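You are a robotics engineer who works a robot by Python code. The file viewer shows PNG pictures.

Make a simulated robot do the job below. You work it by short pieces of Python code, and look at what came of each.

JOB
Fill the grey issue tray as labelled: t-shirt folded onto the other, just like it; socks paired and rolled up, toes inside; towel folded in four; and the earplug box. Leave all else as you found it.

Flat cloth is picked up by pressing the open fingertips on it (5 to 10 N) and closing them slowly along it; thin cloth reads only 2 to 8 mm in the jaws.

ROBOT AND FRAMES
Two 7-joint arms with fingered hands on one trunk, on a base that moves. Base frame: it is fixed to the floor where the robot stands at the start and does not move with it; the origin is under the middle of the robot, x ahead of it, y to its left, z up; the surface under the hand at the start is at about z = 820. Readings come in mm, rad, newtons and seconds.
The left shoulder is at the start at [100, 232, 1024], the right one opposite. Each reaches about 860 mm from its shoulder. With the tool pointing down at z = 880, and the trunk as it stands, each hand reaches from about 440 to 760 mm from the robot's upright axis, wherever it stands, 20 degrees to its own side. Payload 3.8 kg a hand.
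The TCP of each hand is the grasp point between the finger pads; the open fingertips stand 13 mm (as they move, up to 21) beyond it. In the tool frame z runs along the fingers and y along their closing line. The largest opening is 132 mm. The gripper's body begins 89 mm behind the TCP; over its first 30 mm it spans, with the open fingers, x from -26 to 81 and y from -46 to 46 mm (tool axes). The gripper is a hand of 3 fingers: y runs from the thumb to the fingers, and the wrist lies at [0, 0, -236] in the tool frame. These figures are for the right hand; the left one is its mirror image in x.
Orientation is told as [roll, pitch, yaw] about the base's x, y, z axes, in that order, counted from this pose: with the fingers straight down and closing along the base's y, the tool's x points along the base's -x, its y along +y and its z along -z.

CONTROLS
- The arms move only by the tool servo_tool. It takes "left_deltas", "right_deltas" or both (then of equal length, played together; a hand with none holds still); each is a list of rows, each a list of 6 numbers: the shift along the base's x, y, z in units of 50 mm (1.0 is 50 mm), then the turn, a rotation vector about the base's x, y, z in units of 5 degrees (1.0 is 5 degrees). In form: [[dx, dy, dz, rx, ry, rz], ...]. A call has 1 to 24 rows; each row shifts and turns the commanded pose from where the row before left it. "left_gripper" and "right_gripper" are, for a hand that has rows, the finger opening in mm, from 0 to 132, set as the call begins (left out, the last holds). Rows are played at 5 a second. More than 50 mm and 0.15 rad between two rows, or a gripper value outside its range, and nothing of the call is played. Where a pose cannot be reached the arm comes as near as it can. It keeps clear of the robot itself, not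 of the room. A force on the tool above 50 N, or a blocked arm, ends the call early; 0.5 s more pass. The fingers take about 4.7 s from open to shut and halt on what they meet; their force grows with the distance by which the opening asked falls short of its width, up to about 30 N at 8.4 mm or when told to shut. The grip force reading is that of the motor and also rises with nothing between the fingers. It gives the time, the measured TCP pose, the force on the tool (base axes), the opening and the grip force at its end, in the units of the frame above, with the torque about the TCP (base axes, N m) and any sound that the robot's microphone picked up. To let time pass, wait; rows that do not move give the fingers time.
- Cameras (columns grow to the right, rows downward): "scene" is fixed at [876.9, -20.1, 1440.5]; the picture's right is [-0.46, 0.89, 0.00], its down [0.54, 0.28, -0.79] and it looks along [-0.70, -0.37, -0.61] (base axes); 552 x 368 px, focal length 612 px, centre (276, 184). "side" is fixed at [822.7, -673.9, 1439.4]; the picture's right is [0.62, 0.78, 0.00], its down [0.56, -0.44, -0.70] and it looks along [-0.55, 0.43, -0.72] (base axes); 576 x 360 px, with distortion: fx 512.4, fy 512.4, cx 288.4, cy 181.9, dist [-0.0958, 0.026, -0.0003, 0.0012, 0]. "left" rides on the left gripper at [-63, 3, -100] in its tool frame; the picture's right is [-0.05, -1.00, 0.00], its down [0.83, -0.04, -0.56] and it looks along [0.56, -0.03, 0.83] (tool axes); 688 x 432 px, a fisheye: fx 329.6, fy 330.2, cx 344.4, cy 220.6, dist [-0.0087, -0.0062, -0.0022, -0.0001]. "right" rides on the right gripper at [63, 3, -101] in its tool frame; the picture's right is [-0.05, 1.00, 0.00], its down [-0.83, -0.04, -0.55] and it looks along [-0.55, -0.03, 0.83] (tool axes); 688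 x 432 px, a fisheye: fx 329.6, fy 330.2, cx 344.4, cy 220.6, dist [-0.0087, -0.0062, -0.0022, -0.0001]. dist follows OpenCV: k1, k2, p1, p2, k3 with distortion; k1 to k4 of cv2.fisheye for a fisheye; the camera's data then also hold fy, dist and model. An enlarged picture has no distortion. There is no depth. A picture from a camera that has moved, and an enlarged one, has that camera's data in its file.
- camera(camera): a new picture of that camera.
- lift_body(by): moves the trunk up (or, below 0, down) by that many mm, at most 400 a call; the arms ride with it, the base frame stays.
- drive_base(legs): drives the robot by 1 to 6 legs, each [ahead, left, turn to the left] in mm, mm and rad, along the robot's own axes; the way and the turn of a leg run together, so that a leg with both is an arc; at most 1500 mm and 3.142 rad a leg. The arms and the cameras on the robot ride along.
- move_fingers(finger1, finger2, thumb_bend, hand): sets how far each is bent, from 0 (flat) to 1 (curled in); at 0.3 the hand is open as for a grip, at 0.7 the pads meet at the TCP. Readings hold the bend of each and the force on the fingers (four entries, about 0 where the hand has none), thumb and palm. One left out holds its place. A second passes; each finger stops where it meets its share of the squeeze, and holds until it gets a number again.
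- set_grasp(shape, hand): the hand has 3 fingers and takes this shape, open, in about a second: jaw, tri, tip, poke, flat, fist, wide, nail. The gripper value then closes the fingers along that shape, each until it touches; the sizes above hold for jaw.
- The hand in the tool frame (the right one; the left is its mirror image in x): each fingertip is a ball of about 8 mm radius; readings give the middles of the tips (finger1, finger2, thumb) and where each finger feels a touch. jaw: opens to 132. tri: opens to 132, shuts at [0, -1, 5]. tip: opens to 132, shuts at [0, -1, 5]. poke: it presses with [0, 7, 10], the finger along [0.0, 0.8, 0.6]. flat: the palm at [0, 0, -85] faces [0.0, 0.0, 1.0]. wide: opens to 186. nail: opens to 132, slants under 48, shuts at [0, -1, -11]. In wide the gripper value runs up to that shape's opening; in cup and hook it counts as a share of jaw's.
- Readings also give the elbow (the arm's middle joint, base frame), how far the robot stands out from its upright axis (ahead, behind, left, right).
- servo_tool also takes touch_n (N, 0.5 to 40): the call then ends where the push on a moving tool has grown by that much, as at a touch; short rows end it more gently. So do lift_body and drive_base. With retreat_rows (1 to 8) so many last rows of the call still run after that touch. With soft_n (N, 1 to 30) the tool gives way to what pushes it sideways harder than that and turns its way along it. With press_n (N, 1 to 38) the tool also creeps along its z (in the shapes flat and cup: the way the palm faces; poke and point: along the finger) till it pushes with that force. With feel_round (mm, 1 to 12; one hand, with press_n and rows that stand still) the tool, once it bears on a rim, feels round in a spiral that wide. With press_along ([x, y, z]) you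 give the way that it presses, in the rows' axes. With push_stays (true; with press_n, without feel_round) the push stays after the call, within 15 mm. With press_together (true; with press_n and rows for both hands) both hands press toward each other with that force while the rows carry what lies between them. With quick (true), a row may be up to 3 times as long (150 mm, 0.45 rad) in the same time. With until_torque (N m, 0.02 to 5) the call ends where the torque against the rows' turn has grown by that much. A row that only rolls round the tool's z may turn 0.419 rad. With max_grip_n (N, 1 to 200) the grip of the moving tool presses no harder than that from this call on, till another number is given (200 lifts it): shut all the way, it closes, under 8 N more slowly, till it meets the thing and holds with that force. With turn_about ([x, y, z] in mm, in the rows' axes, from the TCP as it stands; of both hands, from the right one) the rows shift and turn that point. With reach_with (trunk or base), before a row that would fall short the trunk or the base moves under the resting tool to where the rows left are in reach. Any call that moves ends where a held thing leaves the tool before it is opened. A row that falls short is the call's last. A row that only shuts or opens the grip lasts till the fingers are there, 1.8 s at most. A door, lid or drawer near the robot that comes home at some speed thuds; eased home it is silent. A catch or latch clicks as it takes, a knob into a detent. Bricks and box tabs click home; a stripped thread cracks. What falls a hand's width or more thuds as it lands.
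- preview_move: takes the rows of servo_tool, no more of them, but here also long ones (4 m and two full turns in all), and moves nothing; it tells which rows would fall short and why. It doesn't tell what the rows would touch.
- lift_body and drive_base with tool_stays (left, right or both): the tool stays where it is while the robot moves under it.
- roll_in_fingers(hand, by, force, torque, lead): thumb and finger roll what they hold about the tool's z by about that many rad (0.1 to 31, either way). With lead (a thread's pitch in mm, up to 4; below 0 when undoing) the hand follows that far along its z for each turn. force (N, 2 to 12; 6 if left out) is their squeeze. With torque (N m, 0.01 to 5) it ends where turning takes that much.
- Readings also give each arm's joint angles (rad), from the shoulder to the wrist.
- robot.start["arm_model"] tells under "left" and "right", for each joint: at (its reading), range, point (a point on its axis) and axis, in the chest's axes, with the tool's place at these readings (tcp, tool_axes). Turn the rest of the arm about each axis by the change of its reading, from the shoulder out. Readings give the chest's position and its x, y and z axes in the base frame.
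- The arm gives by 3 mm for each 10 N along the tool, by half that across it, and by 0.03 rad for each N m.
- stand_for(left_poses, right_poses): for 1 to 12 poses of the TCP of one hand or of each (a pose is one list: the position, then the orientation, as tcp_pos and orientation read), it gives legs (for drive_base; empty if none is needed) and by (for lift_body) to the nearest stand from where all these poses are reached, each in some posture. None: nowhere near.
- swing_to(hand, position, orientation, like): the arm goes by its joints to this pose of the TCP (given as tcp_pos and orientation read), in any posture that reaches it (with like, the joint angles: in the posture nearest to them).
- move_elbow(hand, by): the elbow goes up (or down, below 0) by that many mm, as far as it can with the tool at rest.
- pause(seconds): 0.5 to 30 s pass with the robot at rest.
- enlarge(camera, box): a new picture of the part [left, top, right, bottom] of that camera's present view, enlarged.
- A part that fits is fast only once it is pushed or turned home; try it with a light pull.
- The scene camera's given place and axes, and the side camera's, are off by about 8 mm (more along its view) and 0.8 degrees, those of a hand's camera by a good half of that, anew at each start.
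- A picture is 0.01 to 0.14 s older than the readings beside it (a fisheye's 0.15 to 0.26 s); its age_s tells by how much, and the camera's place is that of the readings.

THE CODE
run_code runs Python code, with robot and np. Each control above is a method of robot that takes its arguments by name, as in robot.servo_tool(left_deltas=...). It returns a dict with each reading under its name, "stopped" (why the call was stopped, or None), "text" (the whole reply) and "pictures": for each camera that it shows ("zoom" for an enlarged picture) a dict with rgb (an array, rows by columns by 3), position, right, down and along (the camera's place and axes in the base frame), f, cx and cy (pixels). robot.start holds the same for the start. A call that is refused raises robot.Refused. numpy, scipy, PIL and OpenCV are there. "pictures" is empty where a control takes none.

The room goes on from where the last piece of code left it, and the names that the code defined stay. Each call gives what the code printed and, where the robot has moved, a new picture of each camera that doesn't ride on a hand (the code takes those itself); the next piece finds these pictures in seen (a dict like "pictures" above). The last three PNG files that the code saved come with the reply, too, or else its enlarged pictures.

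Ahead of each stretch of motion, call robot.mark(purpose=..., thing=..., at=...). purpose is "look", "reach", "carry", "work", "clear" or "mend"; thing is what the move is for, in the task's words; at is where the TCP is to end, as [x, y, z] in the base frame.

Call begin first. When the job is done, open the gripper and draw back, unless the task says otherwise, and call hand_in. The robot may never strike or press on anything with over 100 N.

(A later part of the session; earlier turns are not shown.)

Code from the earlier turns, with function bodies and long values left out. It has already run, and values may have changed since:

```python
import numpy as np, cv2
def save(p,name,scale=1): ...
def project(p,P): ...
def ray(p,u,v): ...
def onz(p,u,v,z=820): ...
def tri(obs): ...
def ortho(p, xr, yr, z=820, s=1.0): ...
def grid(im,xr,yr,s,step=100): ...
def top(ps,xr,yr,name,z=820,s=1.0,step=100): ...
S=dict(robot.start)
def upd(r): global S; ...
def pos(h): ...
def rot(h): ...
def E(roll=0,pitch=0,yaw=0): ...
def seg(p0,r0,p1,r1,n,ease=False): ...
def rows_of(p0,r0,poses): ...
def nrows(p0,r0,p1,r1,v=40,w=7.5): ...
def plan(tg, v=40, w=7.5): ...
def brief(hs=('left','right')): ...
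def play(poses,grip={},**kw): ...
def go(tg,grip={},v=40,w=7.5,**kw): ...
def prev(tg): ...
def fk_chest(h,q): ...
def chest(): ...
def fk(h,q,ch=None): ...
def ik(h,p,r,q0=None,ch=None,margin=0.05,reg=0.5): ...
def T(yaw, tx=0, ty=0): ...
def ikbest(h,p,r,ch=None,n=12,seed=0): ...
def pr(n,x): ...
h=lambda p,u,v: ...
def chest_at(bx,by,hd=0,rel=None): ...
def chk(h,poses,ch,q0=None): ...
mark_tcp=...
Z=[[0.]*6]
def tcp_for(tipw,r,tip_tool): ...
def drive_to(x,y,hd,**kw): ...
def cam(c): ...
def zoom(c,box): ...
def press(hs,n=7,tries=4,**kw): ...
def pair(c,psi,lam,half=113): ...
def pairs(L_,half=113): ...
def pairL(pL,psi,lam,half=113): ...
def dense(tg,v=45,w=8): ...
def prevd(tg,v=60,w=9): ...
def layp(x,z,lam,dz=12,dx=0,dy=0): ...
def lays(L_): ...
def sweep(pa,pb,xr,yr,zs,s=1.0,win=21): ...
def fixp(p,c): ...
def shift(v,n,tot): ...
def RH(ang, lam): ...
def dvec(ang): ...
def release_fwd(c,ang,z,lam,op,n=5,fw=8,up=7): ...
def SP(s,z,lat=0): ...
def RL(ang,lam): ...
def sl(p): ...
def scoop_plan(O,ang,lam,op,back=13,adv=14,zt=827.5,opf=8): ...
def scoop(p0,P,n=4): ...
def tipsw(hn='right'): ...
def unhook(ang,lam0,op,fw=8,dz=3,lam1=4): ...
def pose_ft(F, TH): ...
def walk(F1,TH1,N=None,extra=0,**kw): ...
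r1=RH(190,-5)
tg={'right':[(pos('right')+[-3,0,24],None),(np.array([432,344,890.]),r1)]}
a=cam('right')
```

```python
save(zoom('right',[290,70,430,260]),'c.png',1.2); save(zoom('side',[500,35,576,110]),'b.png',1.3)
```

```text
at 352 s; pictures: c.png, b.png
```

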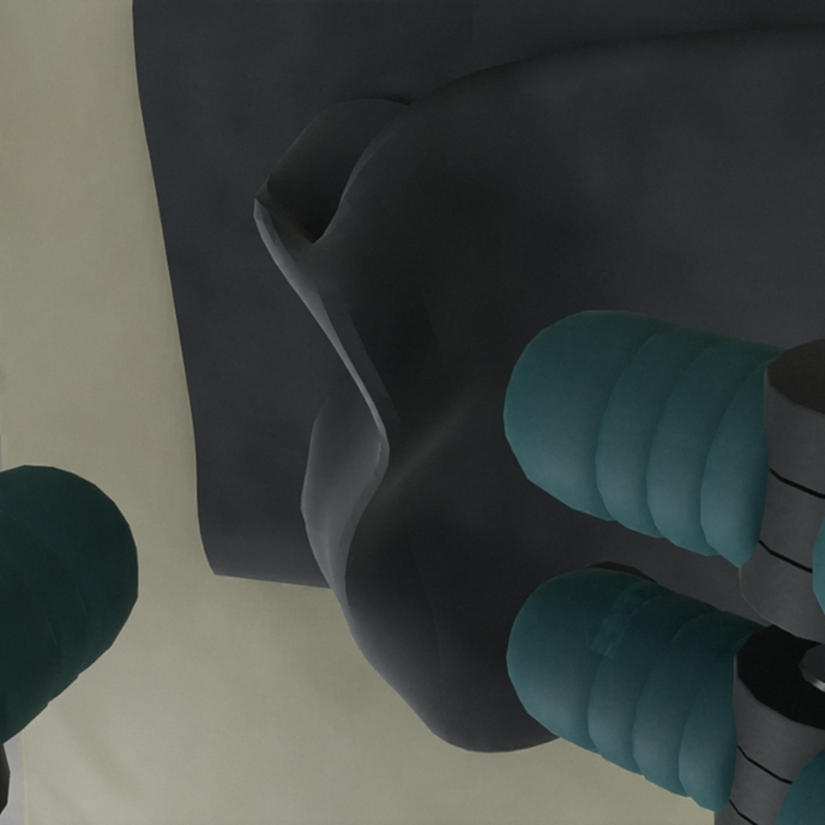

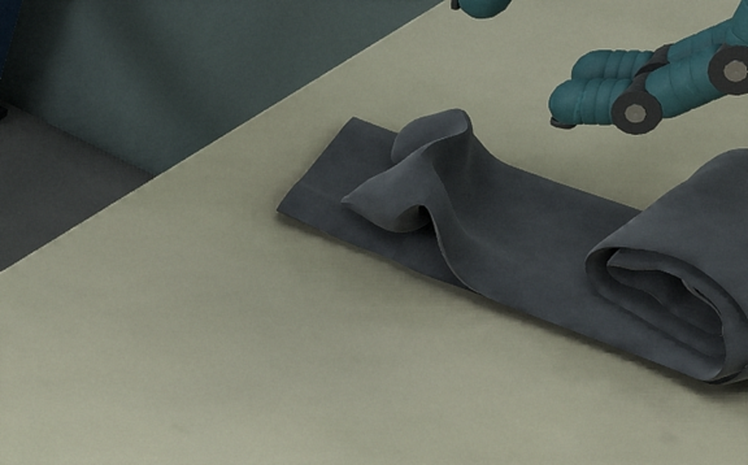

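```python
n=dvec(172)
F1=np.array([586,360,830.]); TH=F1+n*44; TH[2]=854
(p1,r1),o1,l1=pose_ft(F1,TH); print(np.round(p1),o1,l1,np.round(TH))
tg={'right':[(np.array([470,354,905.]),RH(185,-25)),(p1+[0,0,52],r1)]}
if prevd(tg):
    go(tg,v=22,w=5,grip={'right':float(o1)}); brief(['right']); print(np.round(tipsw()))
a=cam('right'); save(a,'c.png',1.5); mark_tcp(a,'right',(430,650),(260,480),'a.png',s=4,z=842)
```

```text
[567. 363. 846.] 33.11985634456664 -28.610459665965234 [542. 366. 854.]
every row is in reach
right [566.4 362.1 897.7] [-28.5   0.3 -97.9] F [0.1, -0.6, 0.0] open 33.8 grip 0.1 ff [0.1, 0.1, 0.1, 0.0, 0.1, 0.0] q [2.405, 0.735, -1.798, 0.962, -0.726, 1.824, -2.304] elb [428.1, 182.0, 1116.9]
t 354.4 stopped None base [19.9, 450.5, 0.005] chest [73.5, 451.3, 1010.5] [-310.0, 171.0]
[[587. 371. 882.]
 [584. 347. 883.]
 [543. 365. 907.]]
at 354 s; pictures: scene, side, c.png, a.png
```

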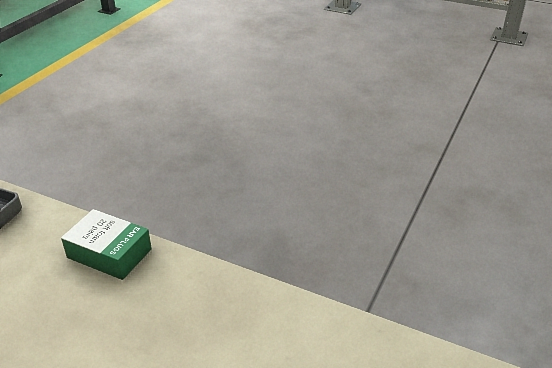

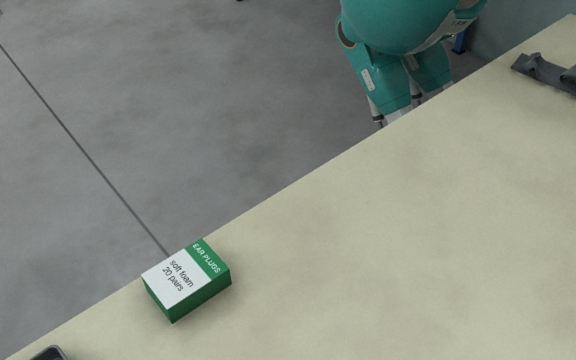

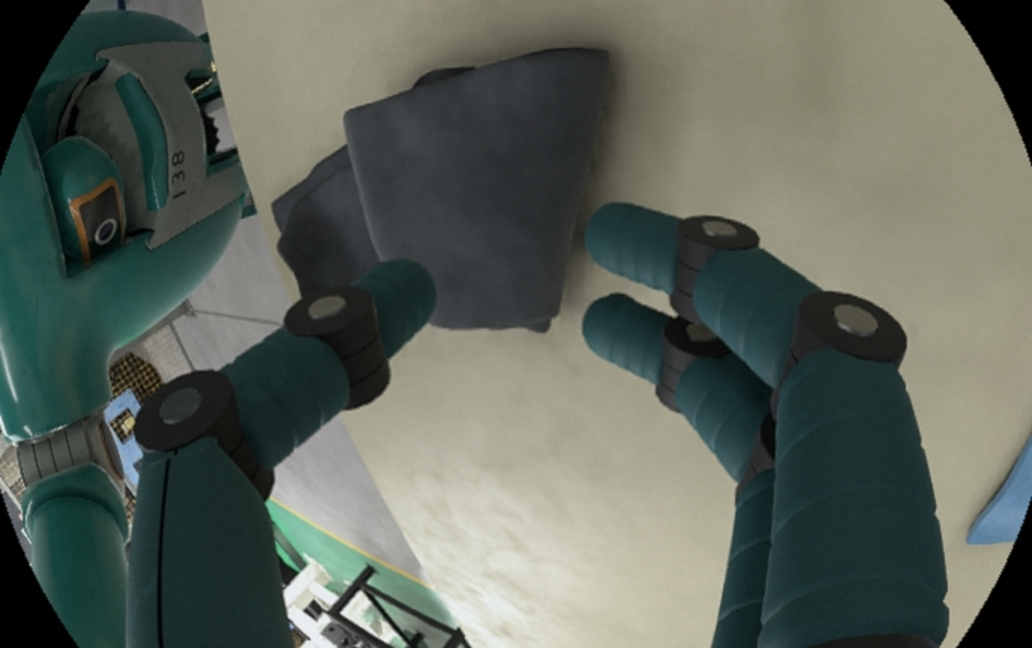

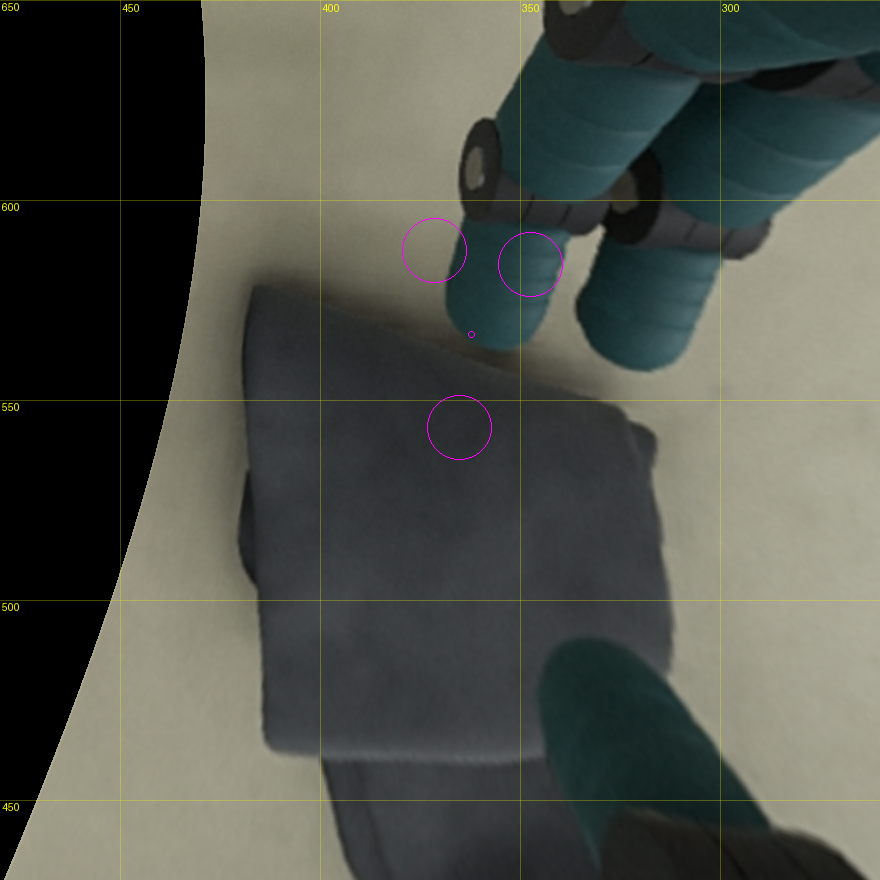

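```python
n=dvec(164)
F1=np.array([574,362,830.]); TH=F1+n*48; TH[2]=855
(p1,r1),o1,l1=pose_ft(F1,TH); print(np.round(p1),o1,l1,np.round(TH))
go({'right':[(p1+[0,0,30],r1),(p1,r1)]},v=[10,8],w=4,grip={'right':float(o1)}); brief(['right']); print(np.round(tipsw()))
save(cam('right'),'a.png',1.2)
if S['right_wrist_force'][2]<8:
    TH2=TH.copy(); TH2[2]=848; F2=TH2-n*28; F2[2]=830
    print(pose_ft(F2,TH2)[1:])
    walk(F2,TH2,N=4,extra=2); brief(['right']); print(np.round(tipsw()))
a=cam('right'); b=zoom('left',[230,280,380,400]); save(b,'b.png',1.2); save(a,'c.png',1.5)
```

```text
[554. 368. 847.] 37.120236510939236 -27.512002623851455 [528. 375. 855.]
right [553.8 368.1 846.8] [ -27.5   -0.2 -105.8] F [-0.1, -0.5, 0.2] open 37.3 grip 0.1 ff [0.1, 0.0, 0.1, 0.0, 0.0, 0.0] q [2.367, 0.801, -1.845, 1.154, -0.712, 1.614, -2.147] elb [426.9, 157.9, 1108.0]
t 356.2 stopped None base [19.9, 450.5, 0.005] chest [73.6, 451.3, 1010.7] [-310.0, 171.0]
[[578. 373. 830.]
 [571. 352. 830.]
 [530. 375. 856.]]
(np.float64(16.286633954186428), np.float64(-32.73522627210765))
right [544.8 369.8 843.7] [-3.250e+01 -1.000e-01 -1.062e+02] F [0.4, -0.5, 0.9] open 11.3 grip 2.6 ff [0.0, 0.0, 0.1, 0.0, 0.0, 0.0] q [2.33, 0.789, -1.829, 1.114, -0.663, 1.663, -2.157] elb [431.1, 159.0, 1096.0]
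t 357.9 stopped None base [19.9, 450.5, 0.005] chest [73.6, 451.4, 1010.7] [-310.0, 171.0]
[[556. 380. 834.]
 [548. 356. 834.]
 [535. 373. 848.]]
at 358 s; pictures: scene, side, a.png, b.png, c.png
```

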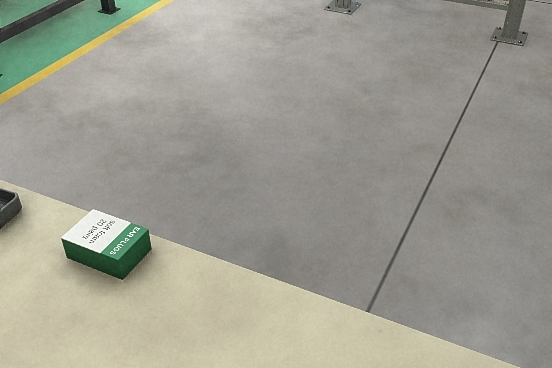

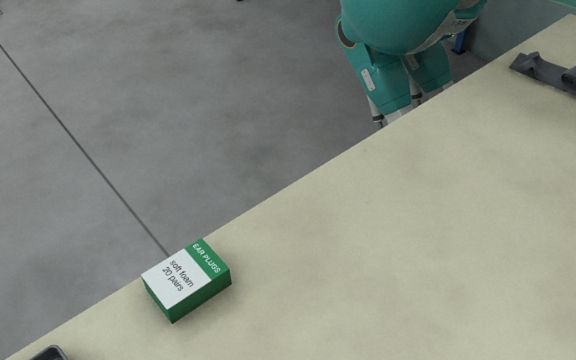

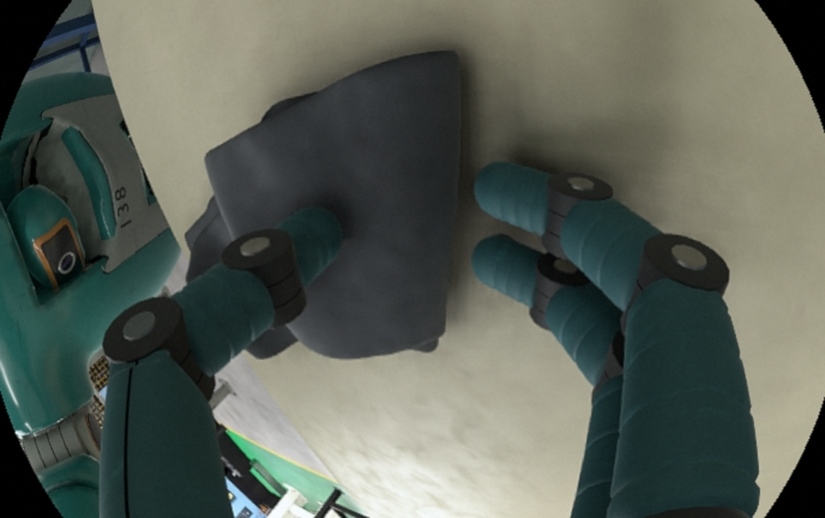

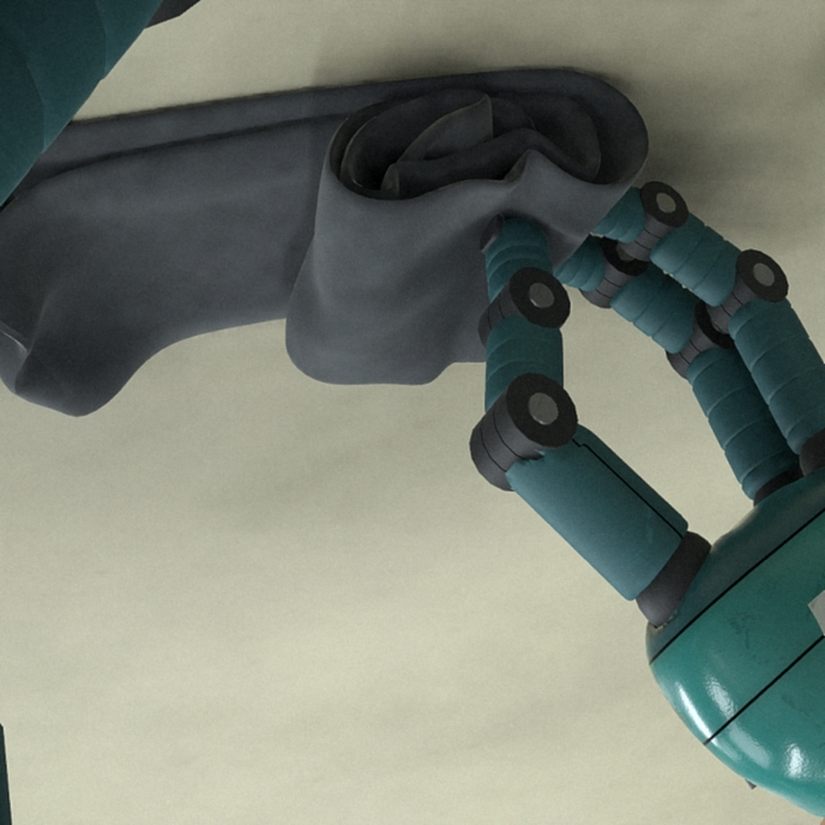

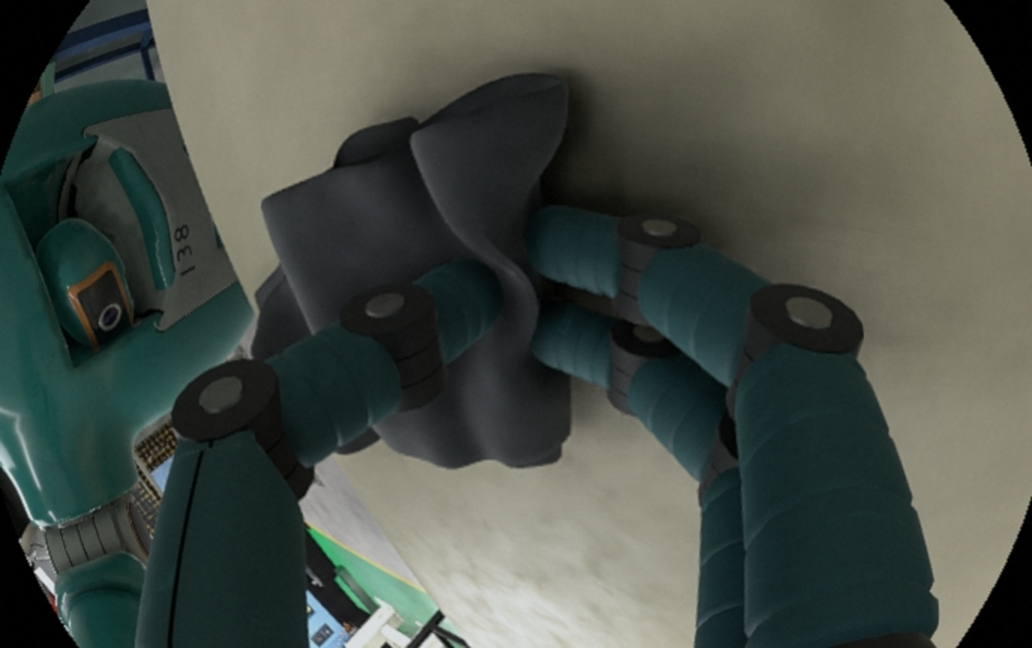

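```python
tg={'right':[(np.array([595,377,856.]),RH(167,-22)),(np.array([642,384,866.]),RH(171,-5)),(np.array([628,384,888.]),RH(178,14))]}
tg2={'right':tg['right']+[(np.array([592,381,902.]),RH(188,36)),(np.array([555,374,894.]),RH(195,46)),(np.array([522,366,872.]),RH(198,48))]}
prevd(tg2)
if prevd(tg):
    robot.mark(purpose='work',thing='roll up the socks',at=[522,366,872])
    go(tg,v=[13,13,9],w=6); brief(['right'])
a=cam('right'); b=zoom('left',[250,280,400,400]); save(b,'b.png',1.2); save(a,'c.png',1.5); mark_tcp(a,'right',(430,690),(260,480),'a.png',s=3,z=826)
```

```text
every row is in reach
every row is in reach
STOPPED stopped in row 6 (right hand): the held thing left the tool; the commanded pose is now the measured one
right [594.8 377.4 856.4] [ -21.9    0.  -103. ] F [-0.2, -0.6, 0.2] open 15.8 grip 0.1 ff [0.0, 0.1, 0.0, 0.0, 0.0, 0.0] q [2.37, 0.693, -1.824, 0.948, -0.787, 1.669, -2.244] elb [434.1, 192.1, 1104.1]
t 359.4 stopped stopped in row 6 (right hand): the held thing left the tool; the commanded pose is now the measured one base [19.9, 450.5, 0.005] chest [73.6, 451.2, 1010.7] [-310.0, 172.0]
at 359 s; pictures: scene, side, b.png, c.png, a.png
```

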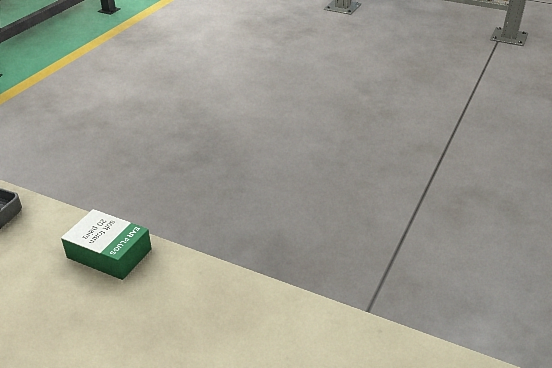

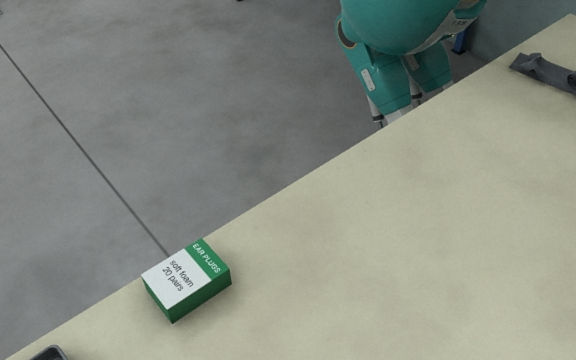

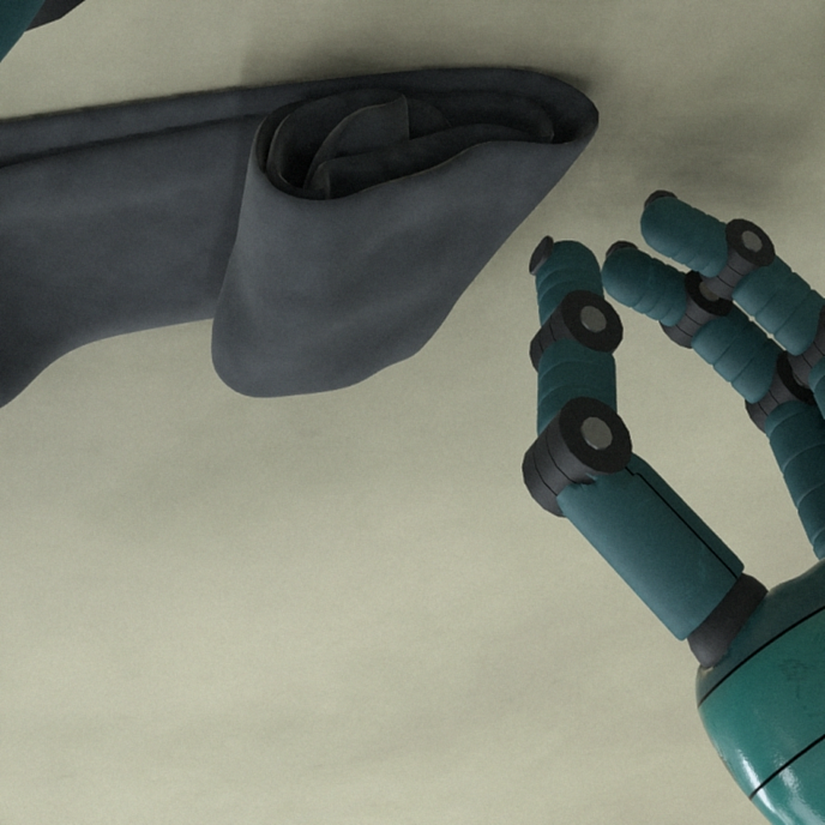

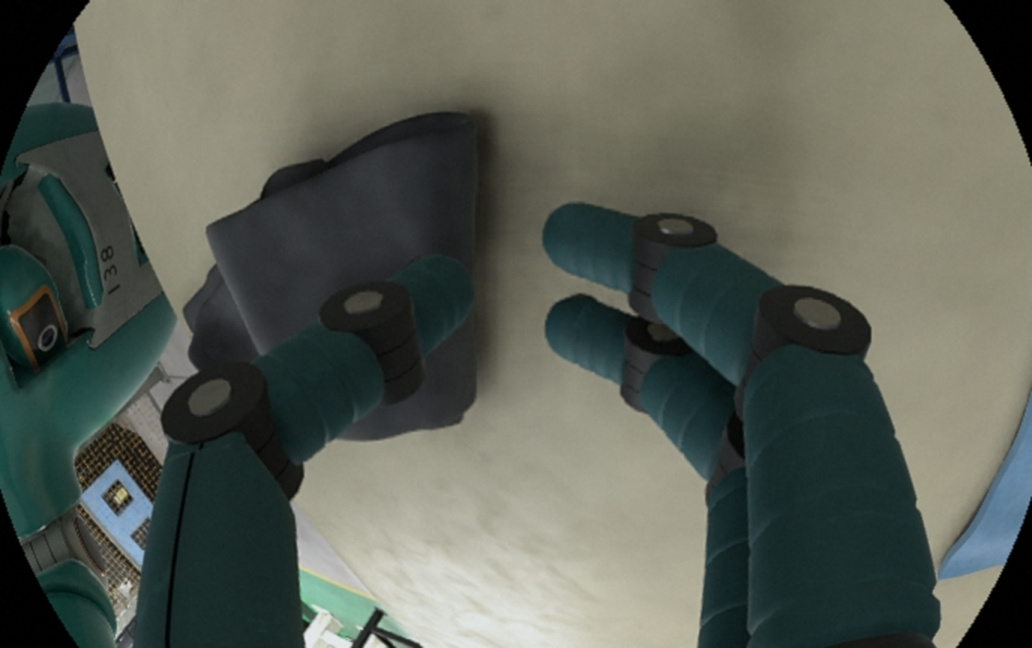

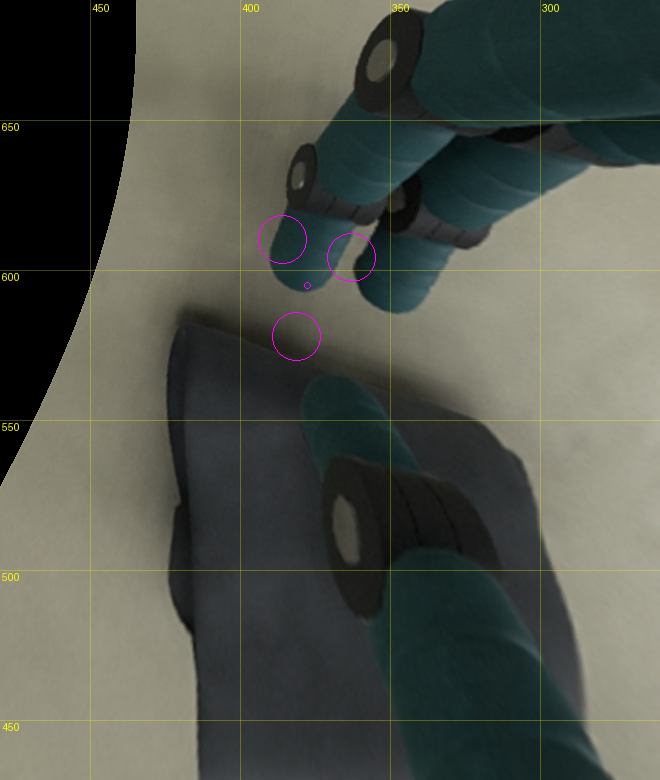

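```python
robot.mark(purpose='mend',thing='regrip the back edge of the sock roll',at=[540,372,843])
n=dvec(163)
F1=np.array([577,364,829.]); TH=F1+n*56; TH[2]=858
(p1,r1),o1,l1=pose_ft(F1,TH); print(np.round(p1),o1,l1,np.round(TH))
go({'right':[(np.array([585,372,878.]),RH(165,-26)),(p1+[0,0,24],r1),(p1,r1)]},v=[10,10,8],w=4,grip={'right':float(o1)}); brief(['right']); print(np.round(tipsw()))
save(cam('right'),'a.png',1.2)
if S['right_wrist_force'][2]<8:
    TH2=TH.copy(); TH2[2]=845; F2=TH2-n*20; F2[2]=829.5
    (p2,r2),o2,l2=pose_ft(F2,TH2); print(np.round(p2),o2,l2)
    P=seg(pos('right'),rot('right'),p2,r2,7)
    play({'right':P+[P[-1]]*2},grip={'right':0},max_grip_n=10); brief(['right']); print(np.round(tipsw()))
a=cam('right'); b=zoom('left',[230,280,380,400]); save(b,'b.png',1.2); save(a,'c.png',1.5)
```

```text
[553. 371. 848.] 46.06346010171028 -27.377702771331712 [523. 380. 858.]
right [552.9 371.7 847.8] [-2.740e+01  1.000e-01 -1.068e+02] F [0.0, -0.4, 0.2] open 46.4 grip 0.0 ff [0.0, 0.0, 0.0, 0.0, 0.0, 0.0] q [2.344, 0.812, -1.791, 1.168, -0.742, 1.618, -2.105] elb [428.1, 152.8, 1102.9]
t 361.9 stopped None base [19.9, 450.5, 0.005] chest [73.6, 451.4, 1010.7] [-310.0, 172.0]
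[[580. 375. 828.]
 [574. 353. 829.]
 [524. 381. 859.]]
[536. 376. 841.] 8.303161857760028 -37.775684305954606
right [536.3 376.3 840.8] [ -37.7   -0.3 -107.2] F [0.1, -0.5, 1.0] open 1.1 grip 1.3 ff [0.0, 0.0, 0.0, 0.1, 0.0, 0.1] q [2.278, 0.766, -1.789, 1.065, -0.625, 1.717, -2.147] elb [434.9, 163.1, 1081.0]
t 364.2 stopped None base [19.9, 450.5, 0.005] chest [73.5, 451.4, 1011.3] [-310.0, 172.0]
[[544. 387. 830.]
 [534. 364. 830.]
 [521. 381. 846.]]
at 365 s; pictures: scene, side, a.png, b.png, c.png
```

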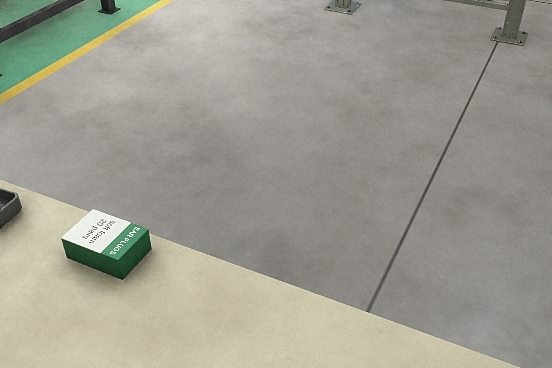

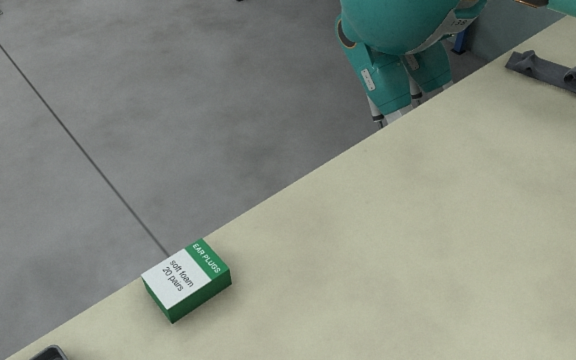

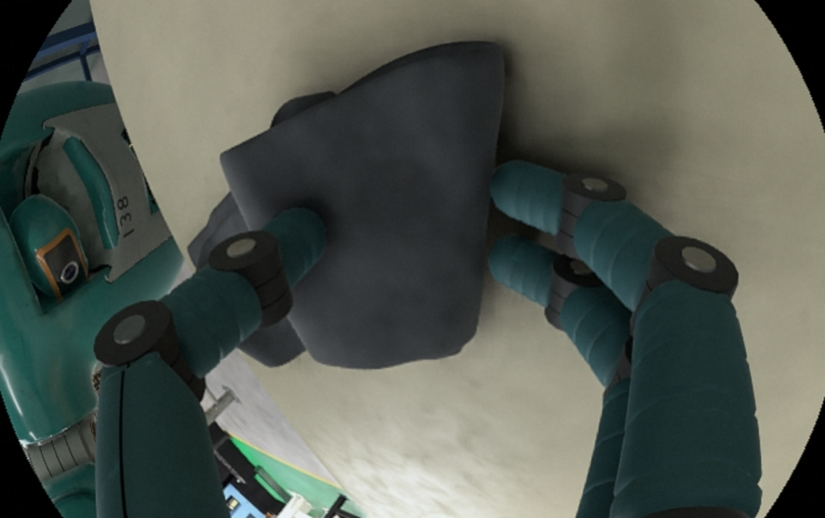

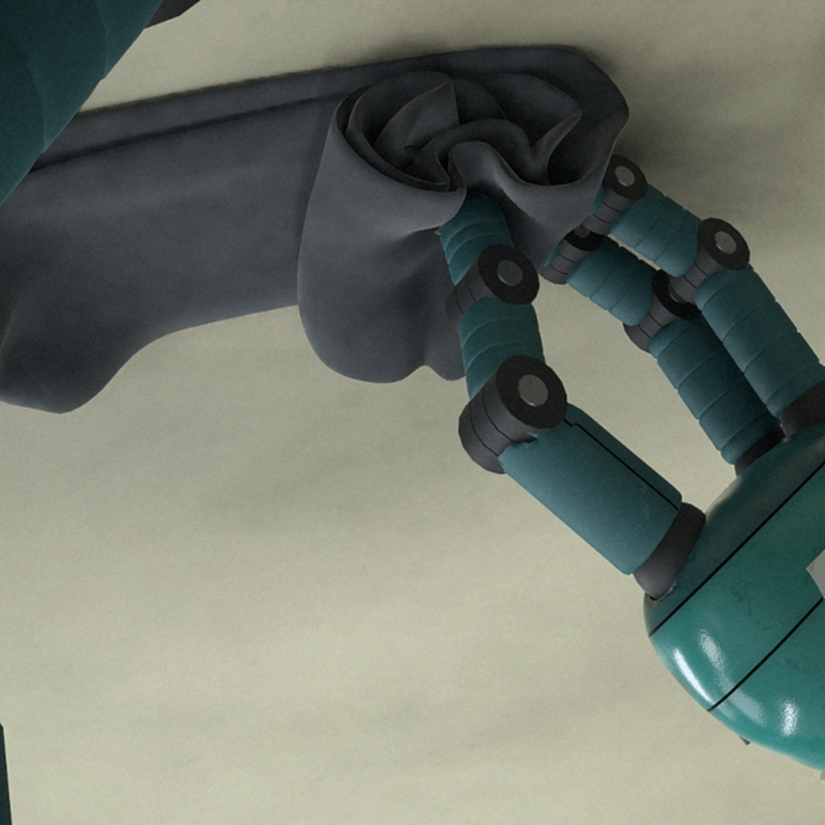

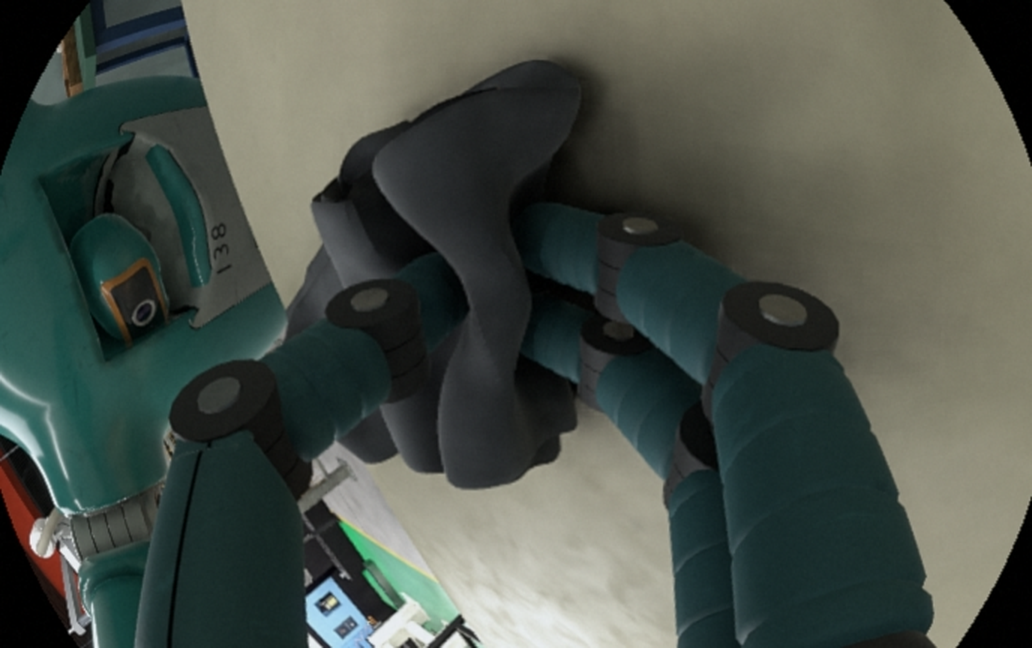

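```python
tg={'right':[(np.array([585,381,856.]),RH(167,-26)),(np.array([635,387,866.]),RH(171,-8)),(np.array([622,386,886.]),RH(178,14)),(np.array([592,382,898.]),RH(188,34))]}
if prevd(tg):
    robot.mark(purpose='work',thing='roll up the socks',at=[522,366,872])
    go(tg,v=[12,13,9,9],w=6); brief(['right'])
a=cam('right'); b=zoom('left',[250,280,400,400]); save(b,'b.png',1.2); save(a,'c.png',1.5); mark_tcp(a,'right',(430,690),(260,480),'a.png',s=3,z=826)
```

```text
every row is in reach
right [591.8 382.4 897.9] [ 33.9   0.  -81.9] F [0.5, -0.3, -0.5] open 0.5 grip 10.3 ff [0.0, 0.0, 0.1, 0.0, 0.0, 0.0] q [2.648, 1.058, -1.89, 2.035, -1.772, 1.07, -1.667] elb [371.0, 94.0, 1187.0]
t 369.0 stopped None base [19.9, 450.6, 0.005] chest [73.6, 451.5, 1011.2] [-310.0, 172.0]
at 371 s; pictures: scene, side, b.png, c.png, a.png
```

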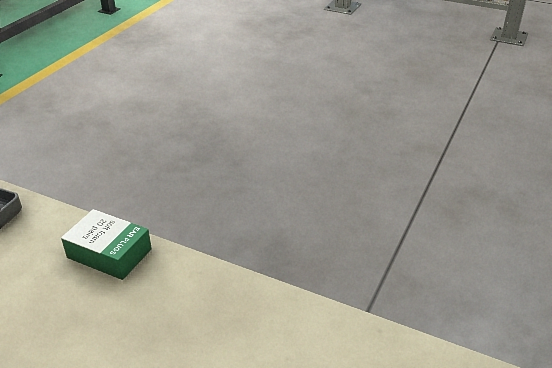

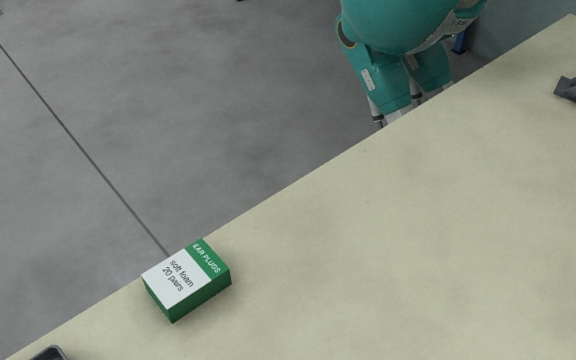

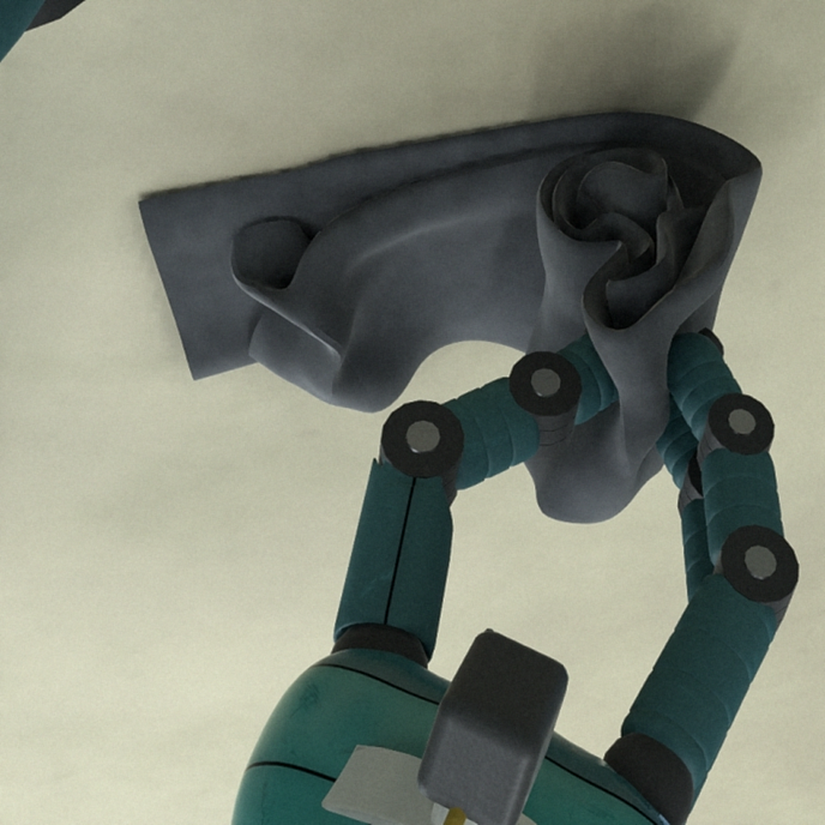

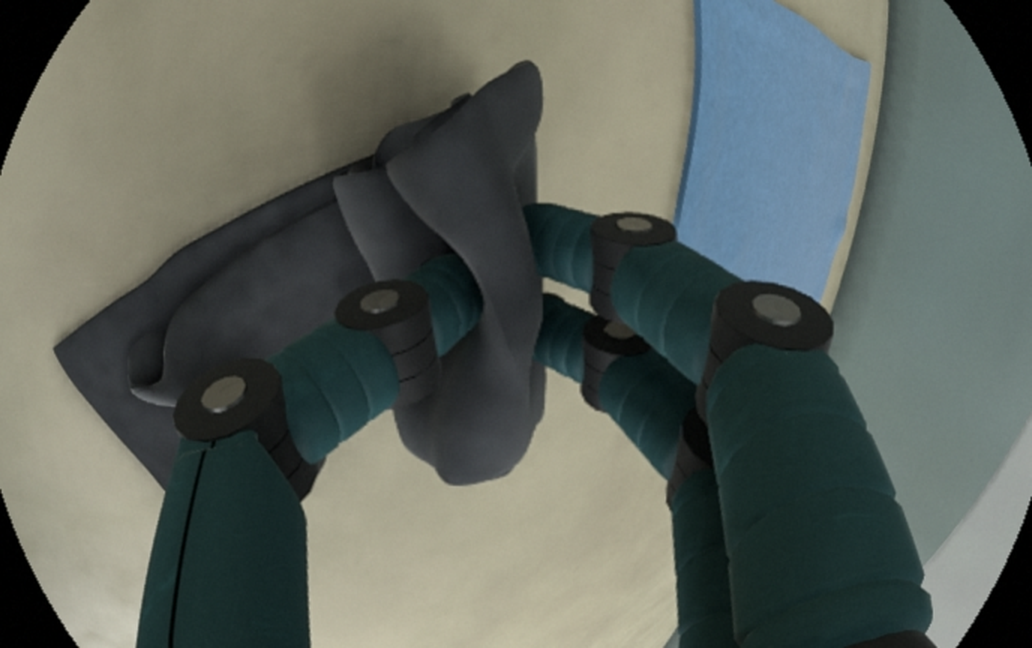

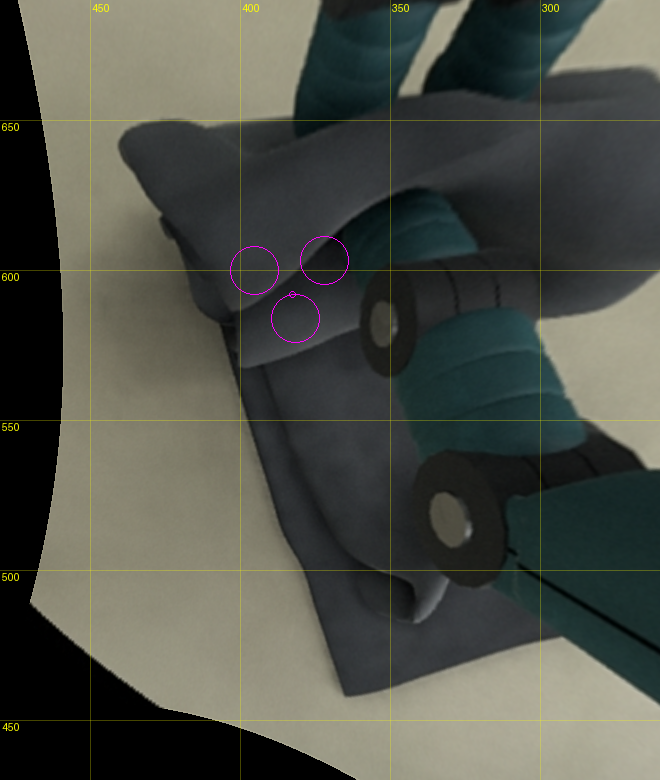

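```python
tg={'right':[(np.array([570,372,886.]),RH(193,40)),(np.array([542,362,881.]),RH(198,46)),(np.array([519,354,869.]),RH(200,48))]}
if prevd(tg):
    go(tg,v=8,w=6); brief(['right']); print(np.round(tipsw()))
a=cam('right'); b=zoom('left',[235,285,385,405]); save(b,'b.png',1.2); save(a,'c.png',1.5)
```

```text
every row is in reach
right [519.  353.5 869.3] [ 47.9   0.  -69.7] F [0.7, -0.4, -0.5] open 0.4 grip 10.0 ff [0.1, 0.1, 0.0, 0.1, 0.1, 0.0] q [1.442, 1.058, -0.639, 2.51, -2.367, 1.651, -2.0] elb [357.9, 14.1, 919.2]
t 379.6 stopped None base [20.0, 450.5, 0.005] chest [73.6, 451.4, 1011.0] [-310.0, 172.0]
[[524. 368. 871.]
 [532. 345. 870.]
 [514. 352. 857.]]
at 381 s; pictures: scene, side, b.png, c.png
```

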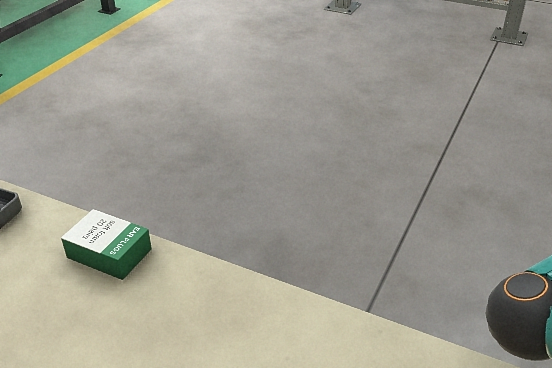

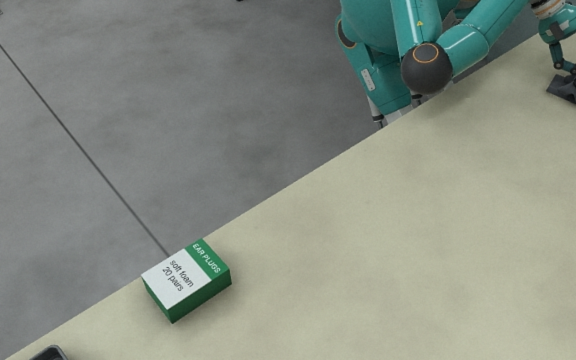

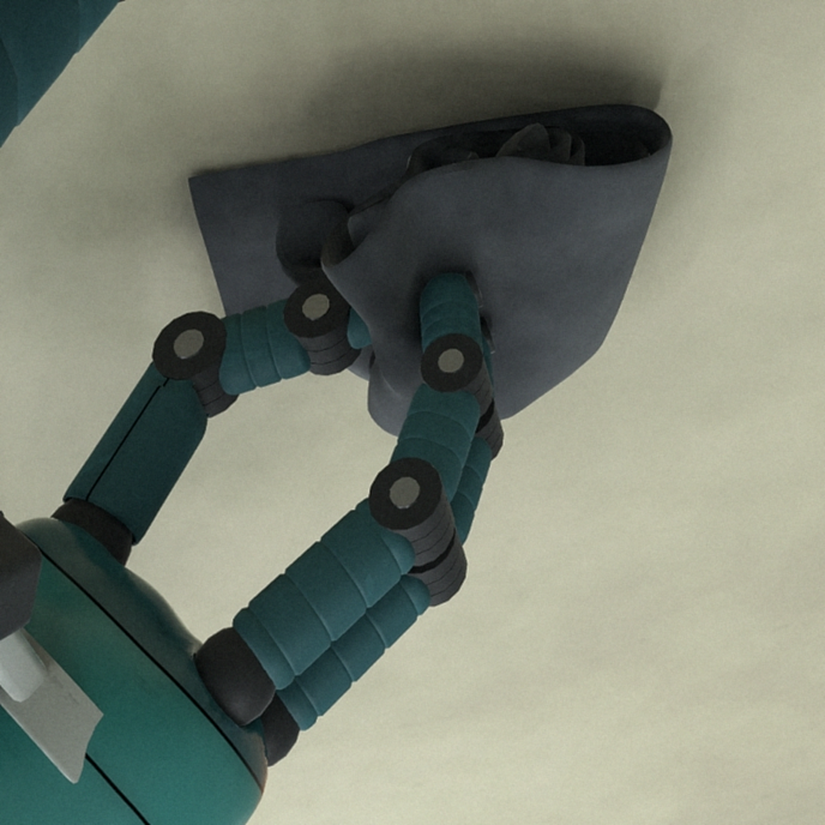

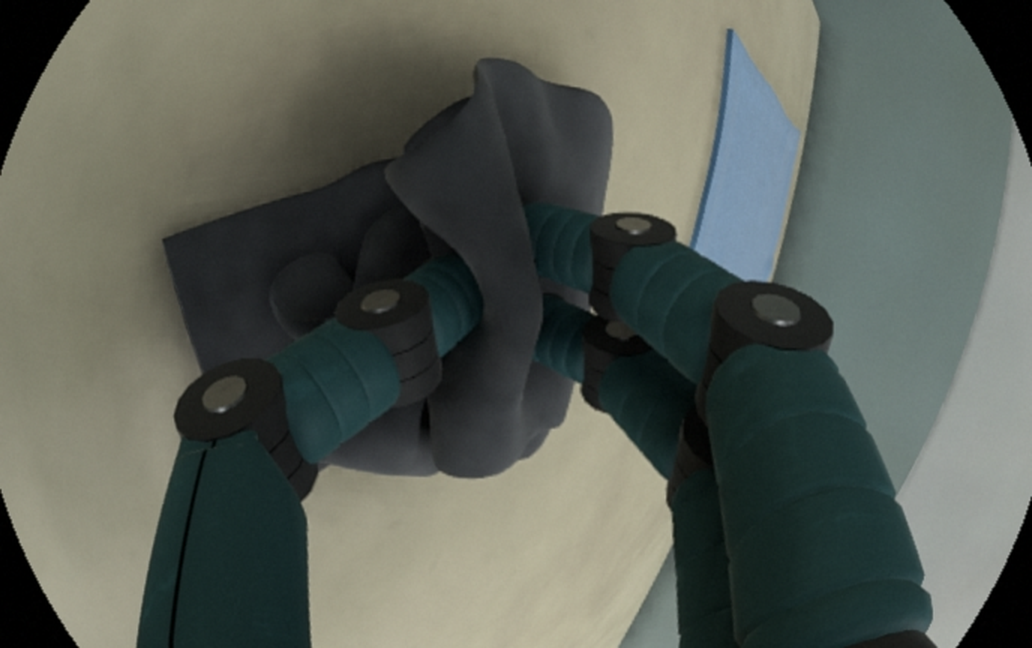

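```python
P=unhook(200,48,48,fw=6,dz=2,lam1=6)
print([np.round(p[0]) for p in P])
play({'right':P+[P[-1]]},grip={'right':48}); brief(['right']); print(np.round(tipsw()))
a=cam('right')
save(zoom('left',[230,280,380,400]),'b.png',1.2); save(a,'c.png',1.5); mark_tcp(a,'right',(410,630),(250,470),'a.png',s=4,z=835)
```

```text
[array([517., 352., 870.]), array([514., 351., 872.]), array([511., 350., 872.]), array([508., 349., 873.]), array([504., 348., 873.]), array([501., 347., 872.]), array([498., 345., 871.]), array([494., 344., 870.]), array([492., 343., 869.])]
right [491.8 343.6 868.4] [  6.    0.  -69.9] F [0.2, -0.5, -0.1] open 48.2 grip 0.1 ff [0.0, 0.0, 0.0, 0.0, 0.0, 0.0] q [1.916, 1.051, -0.937, 2.032, -1.525, 1.778, -2.075] elb [402.0, 54.9, 1024.1]
t 386.6 stopped None base [19.9, 450.5, 0.005] chest [73.5, 451.5, 1011.5] [-310.0, 172.0]
[[518. 365. 866.]
 [526. 344. 867.]
 [460. 333. 861.]]
at 387 s; pictures: scene, side, b.png, c.png, a.png
```

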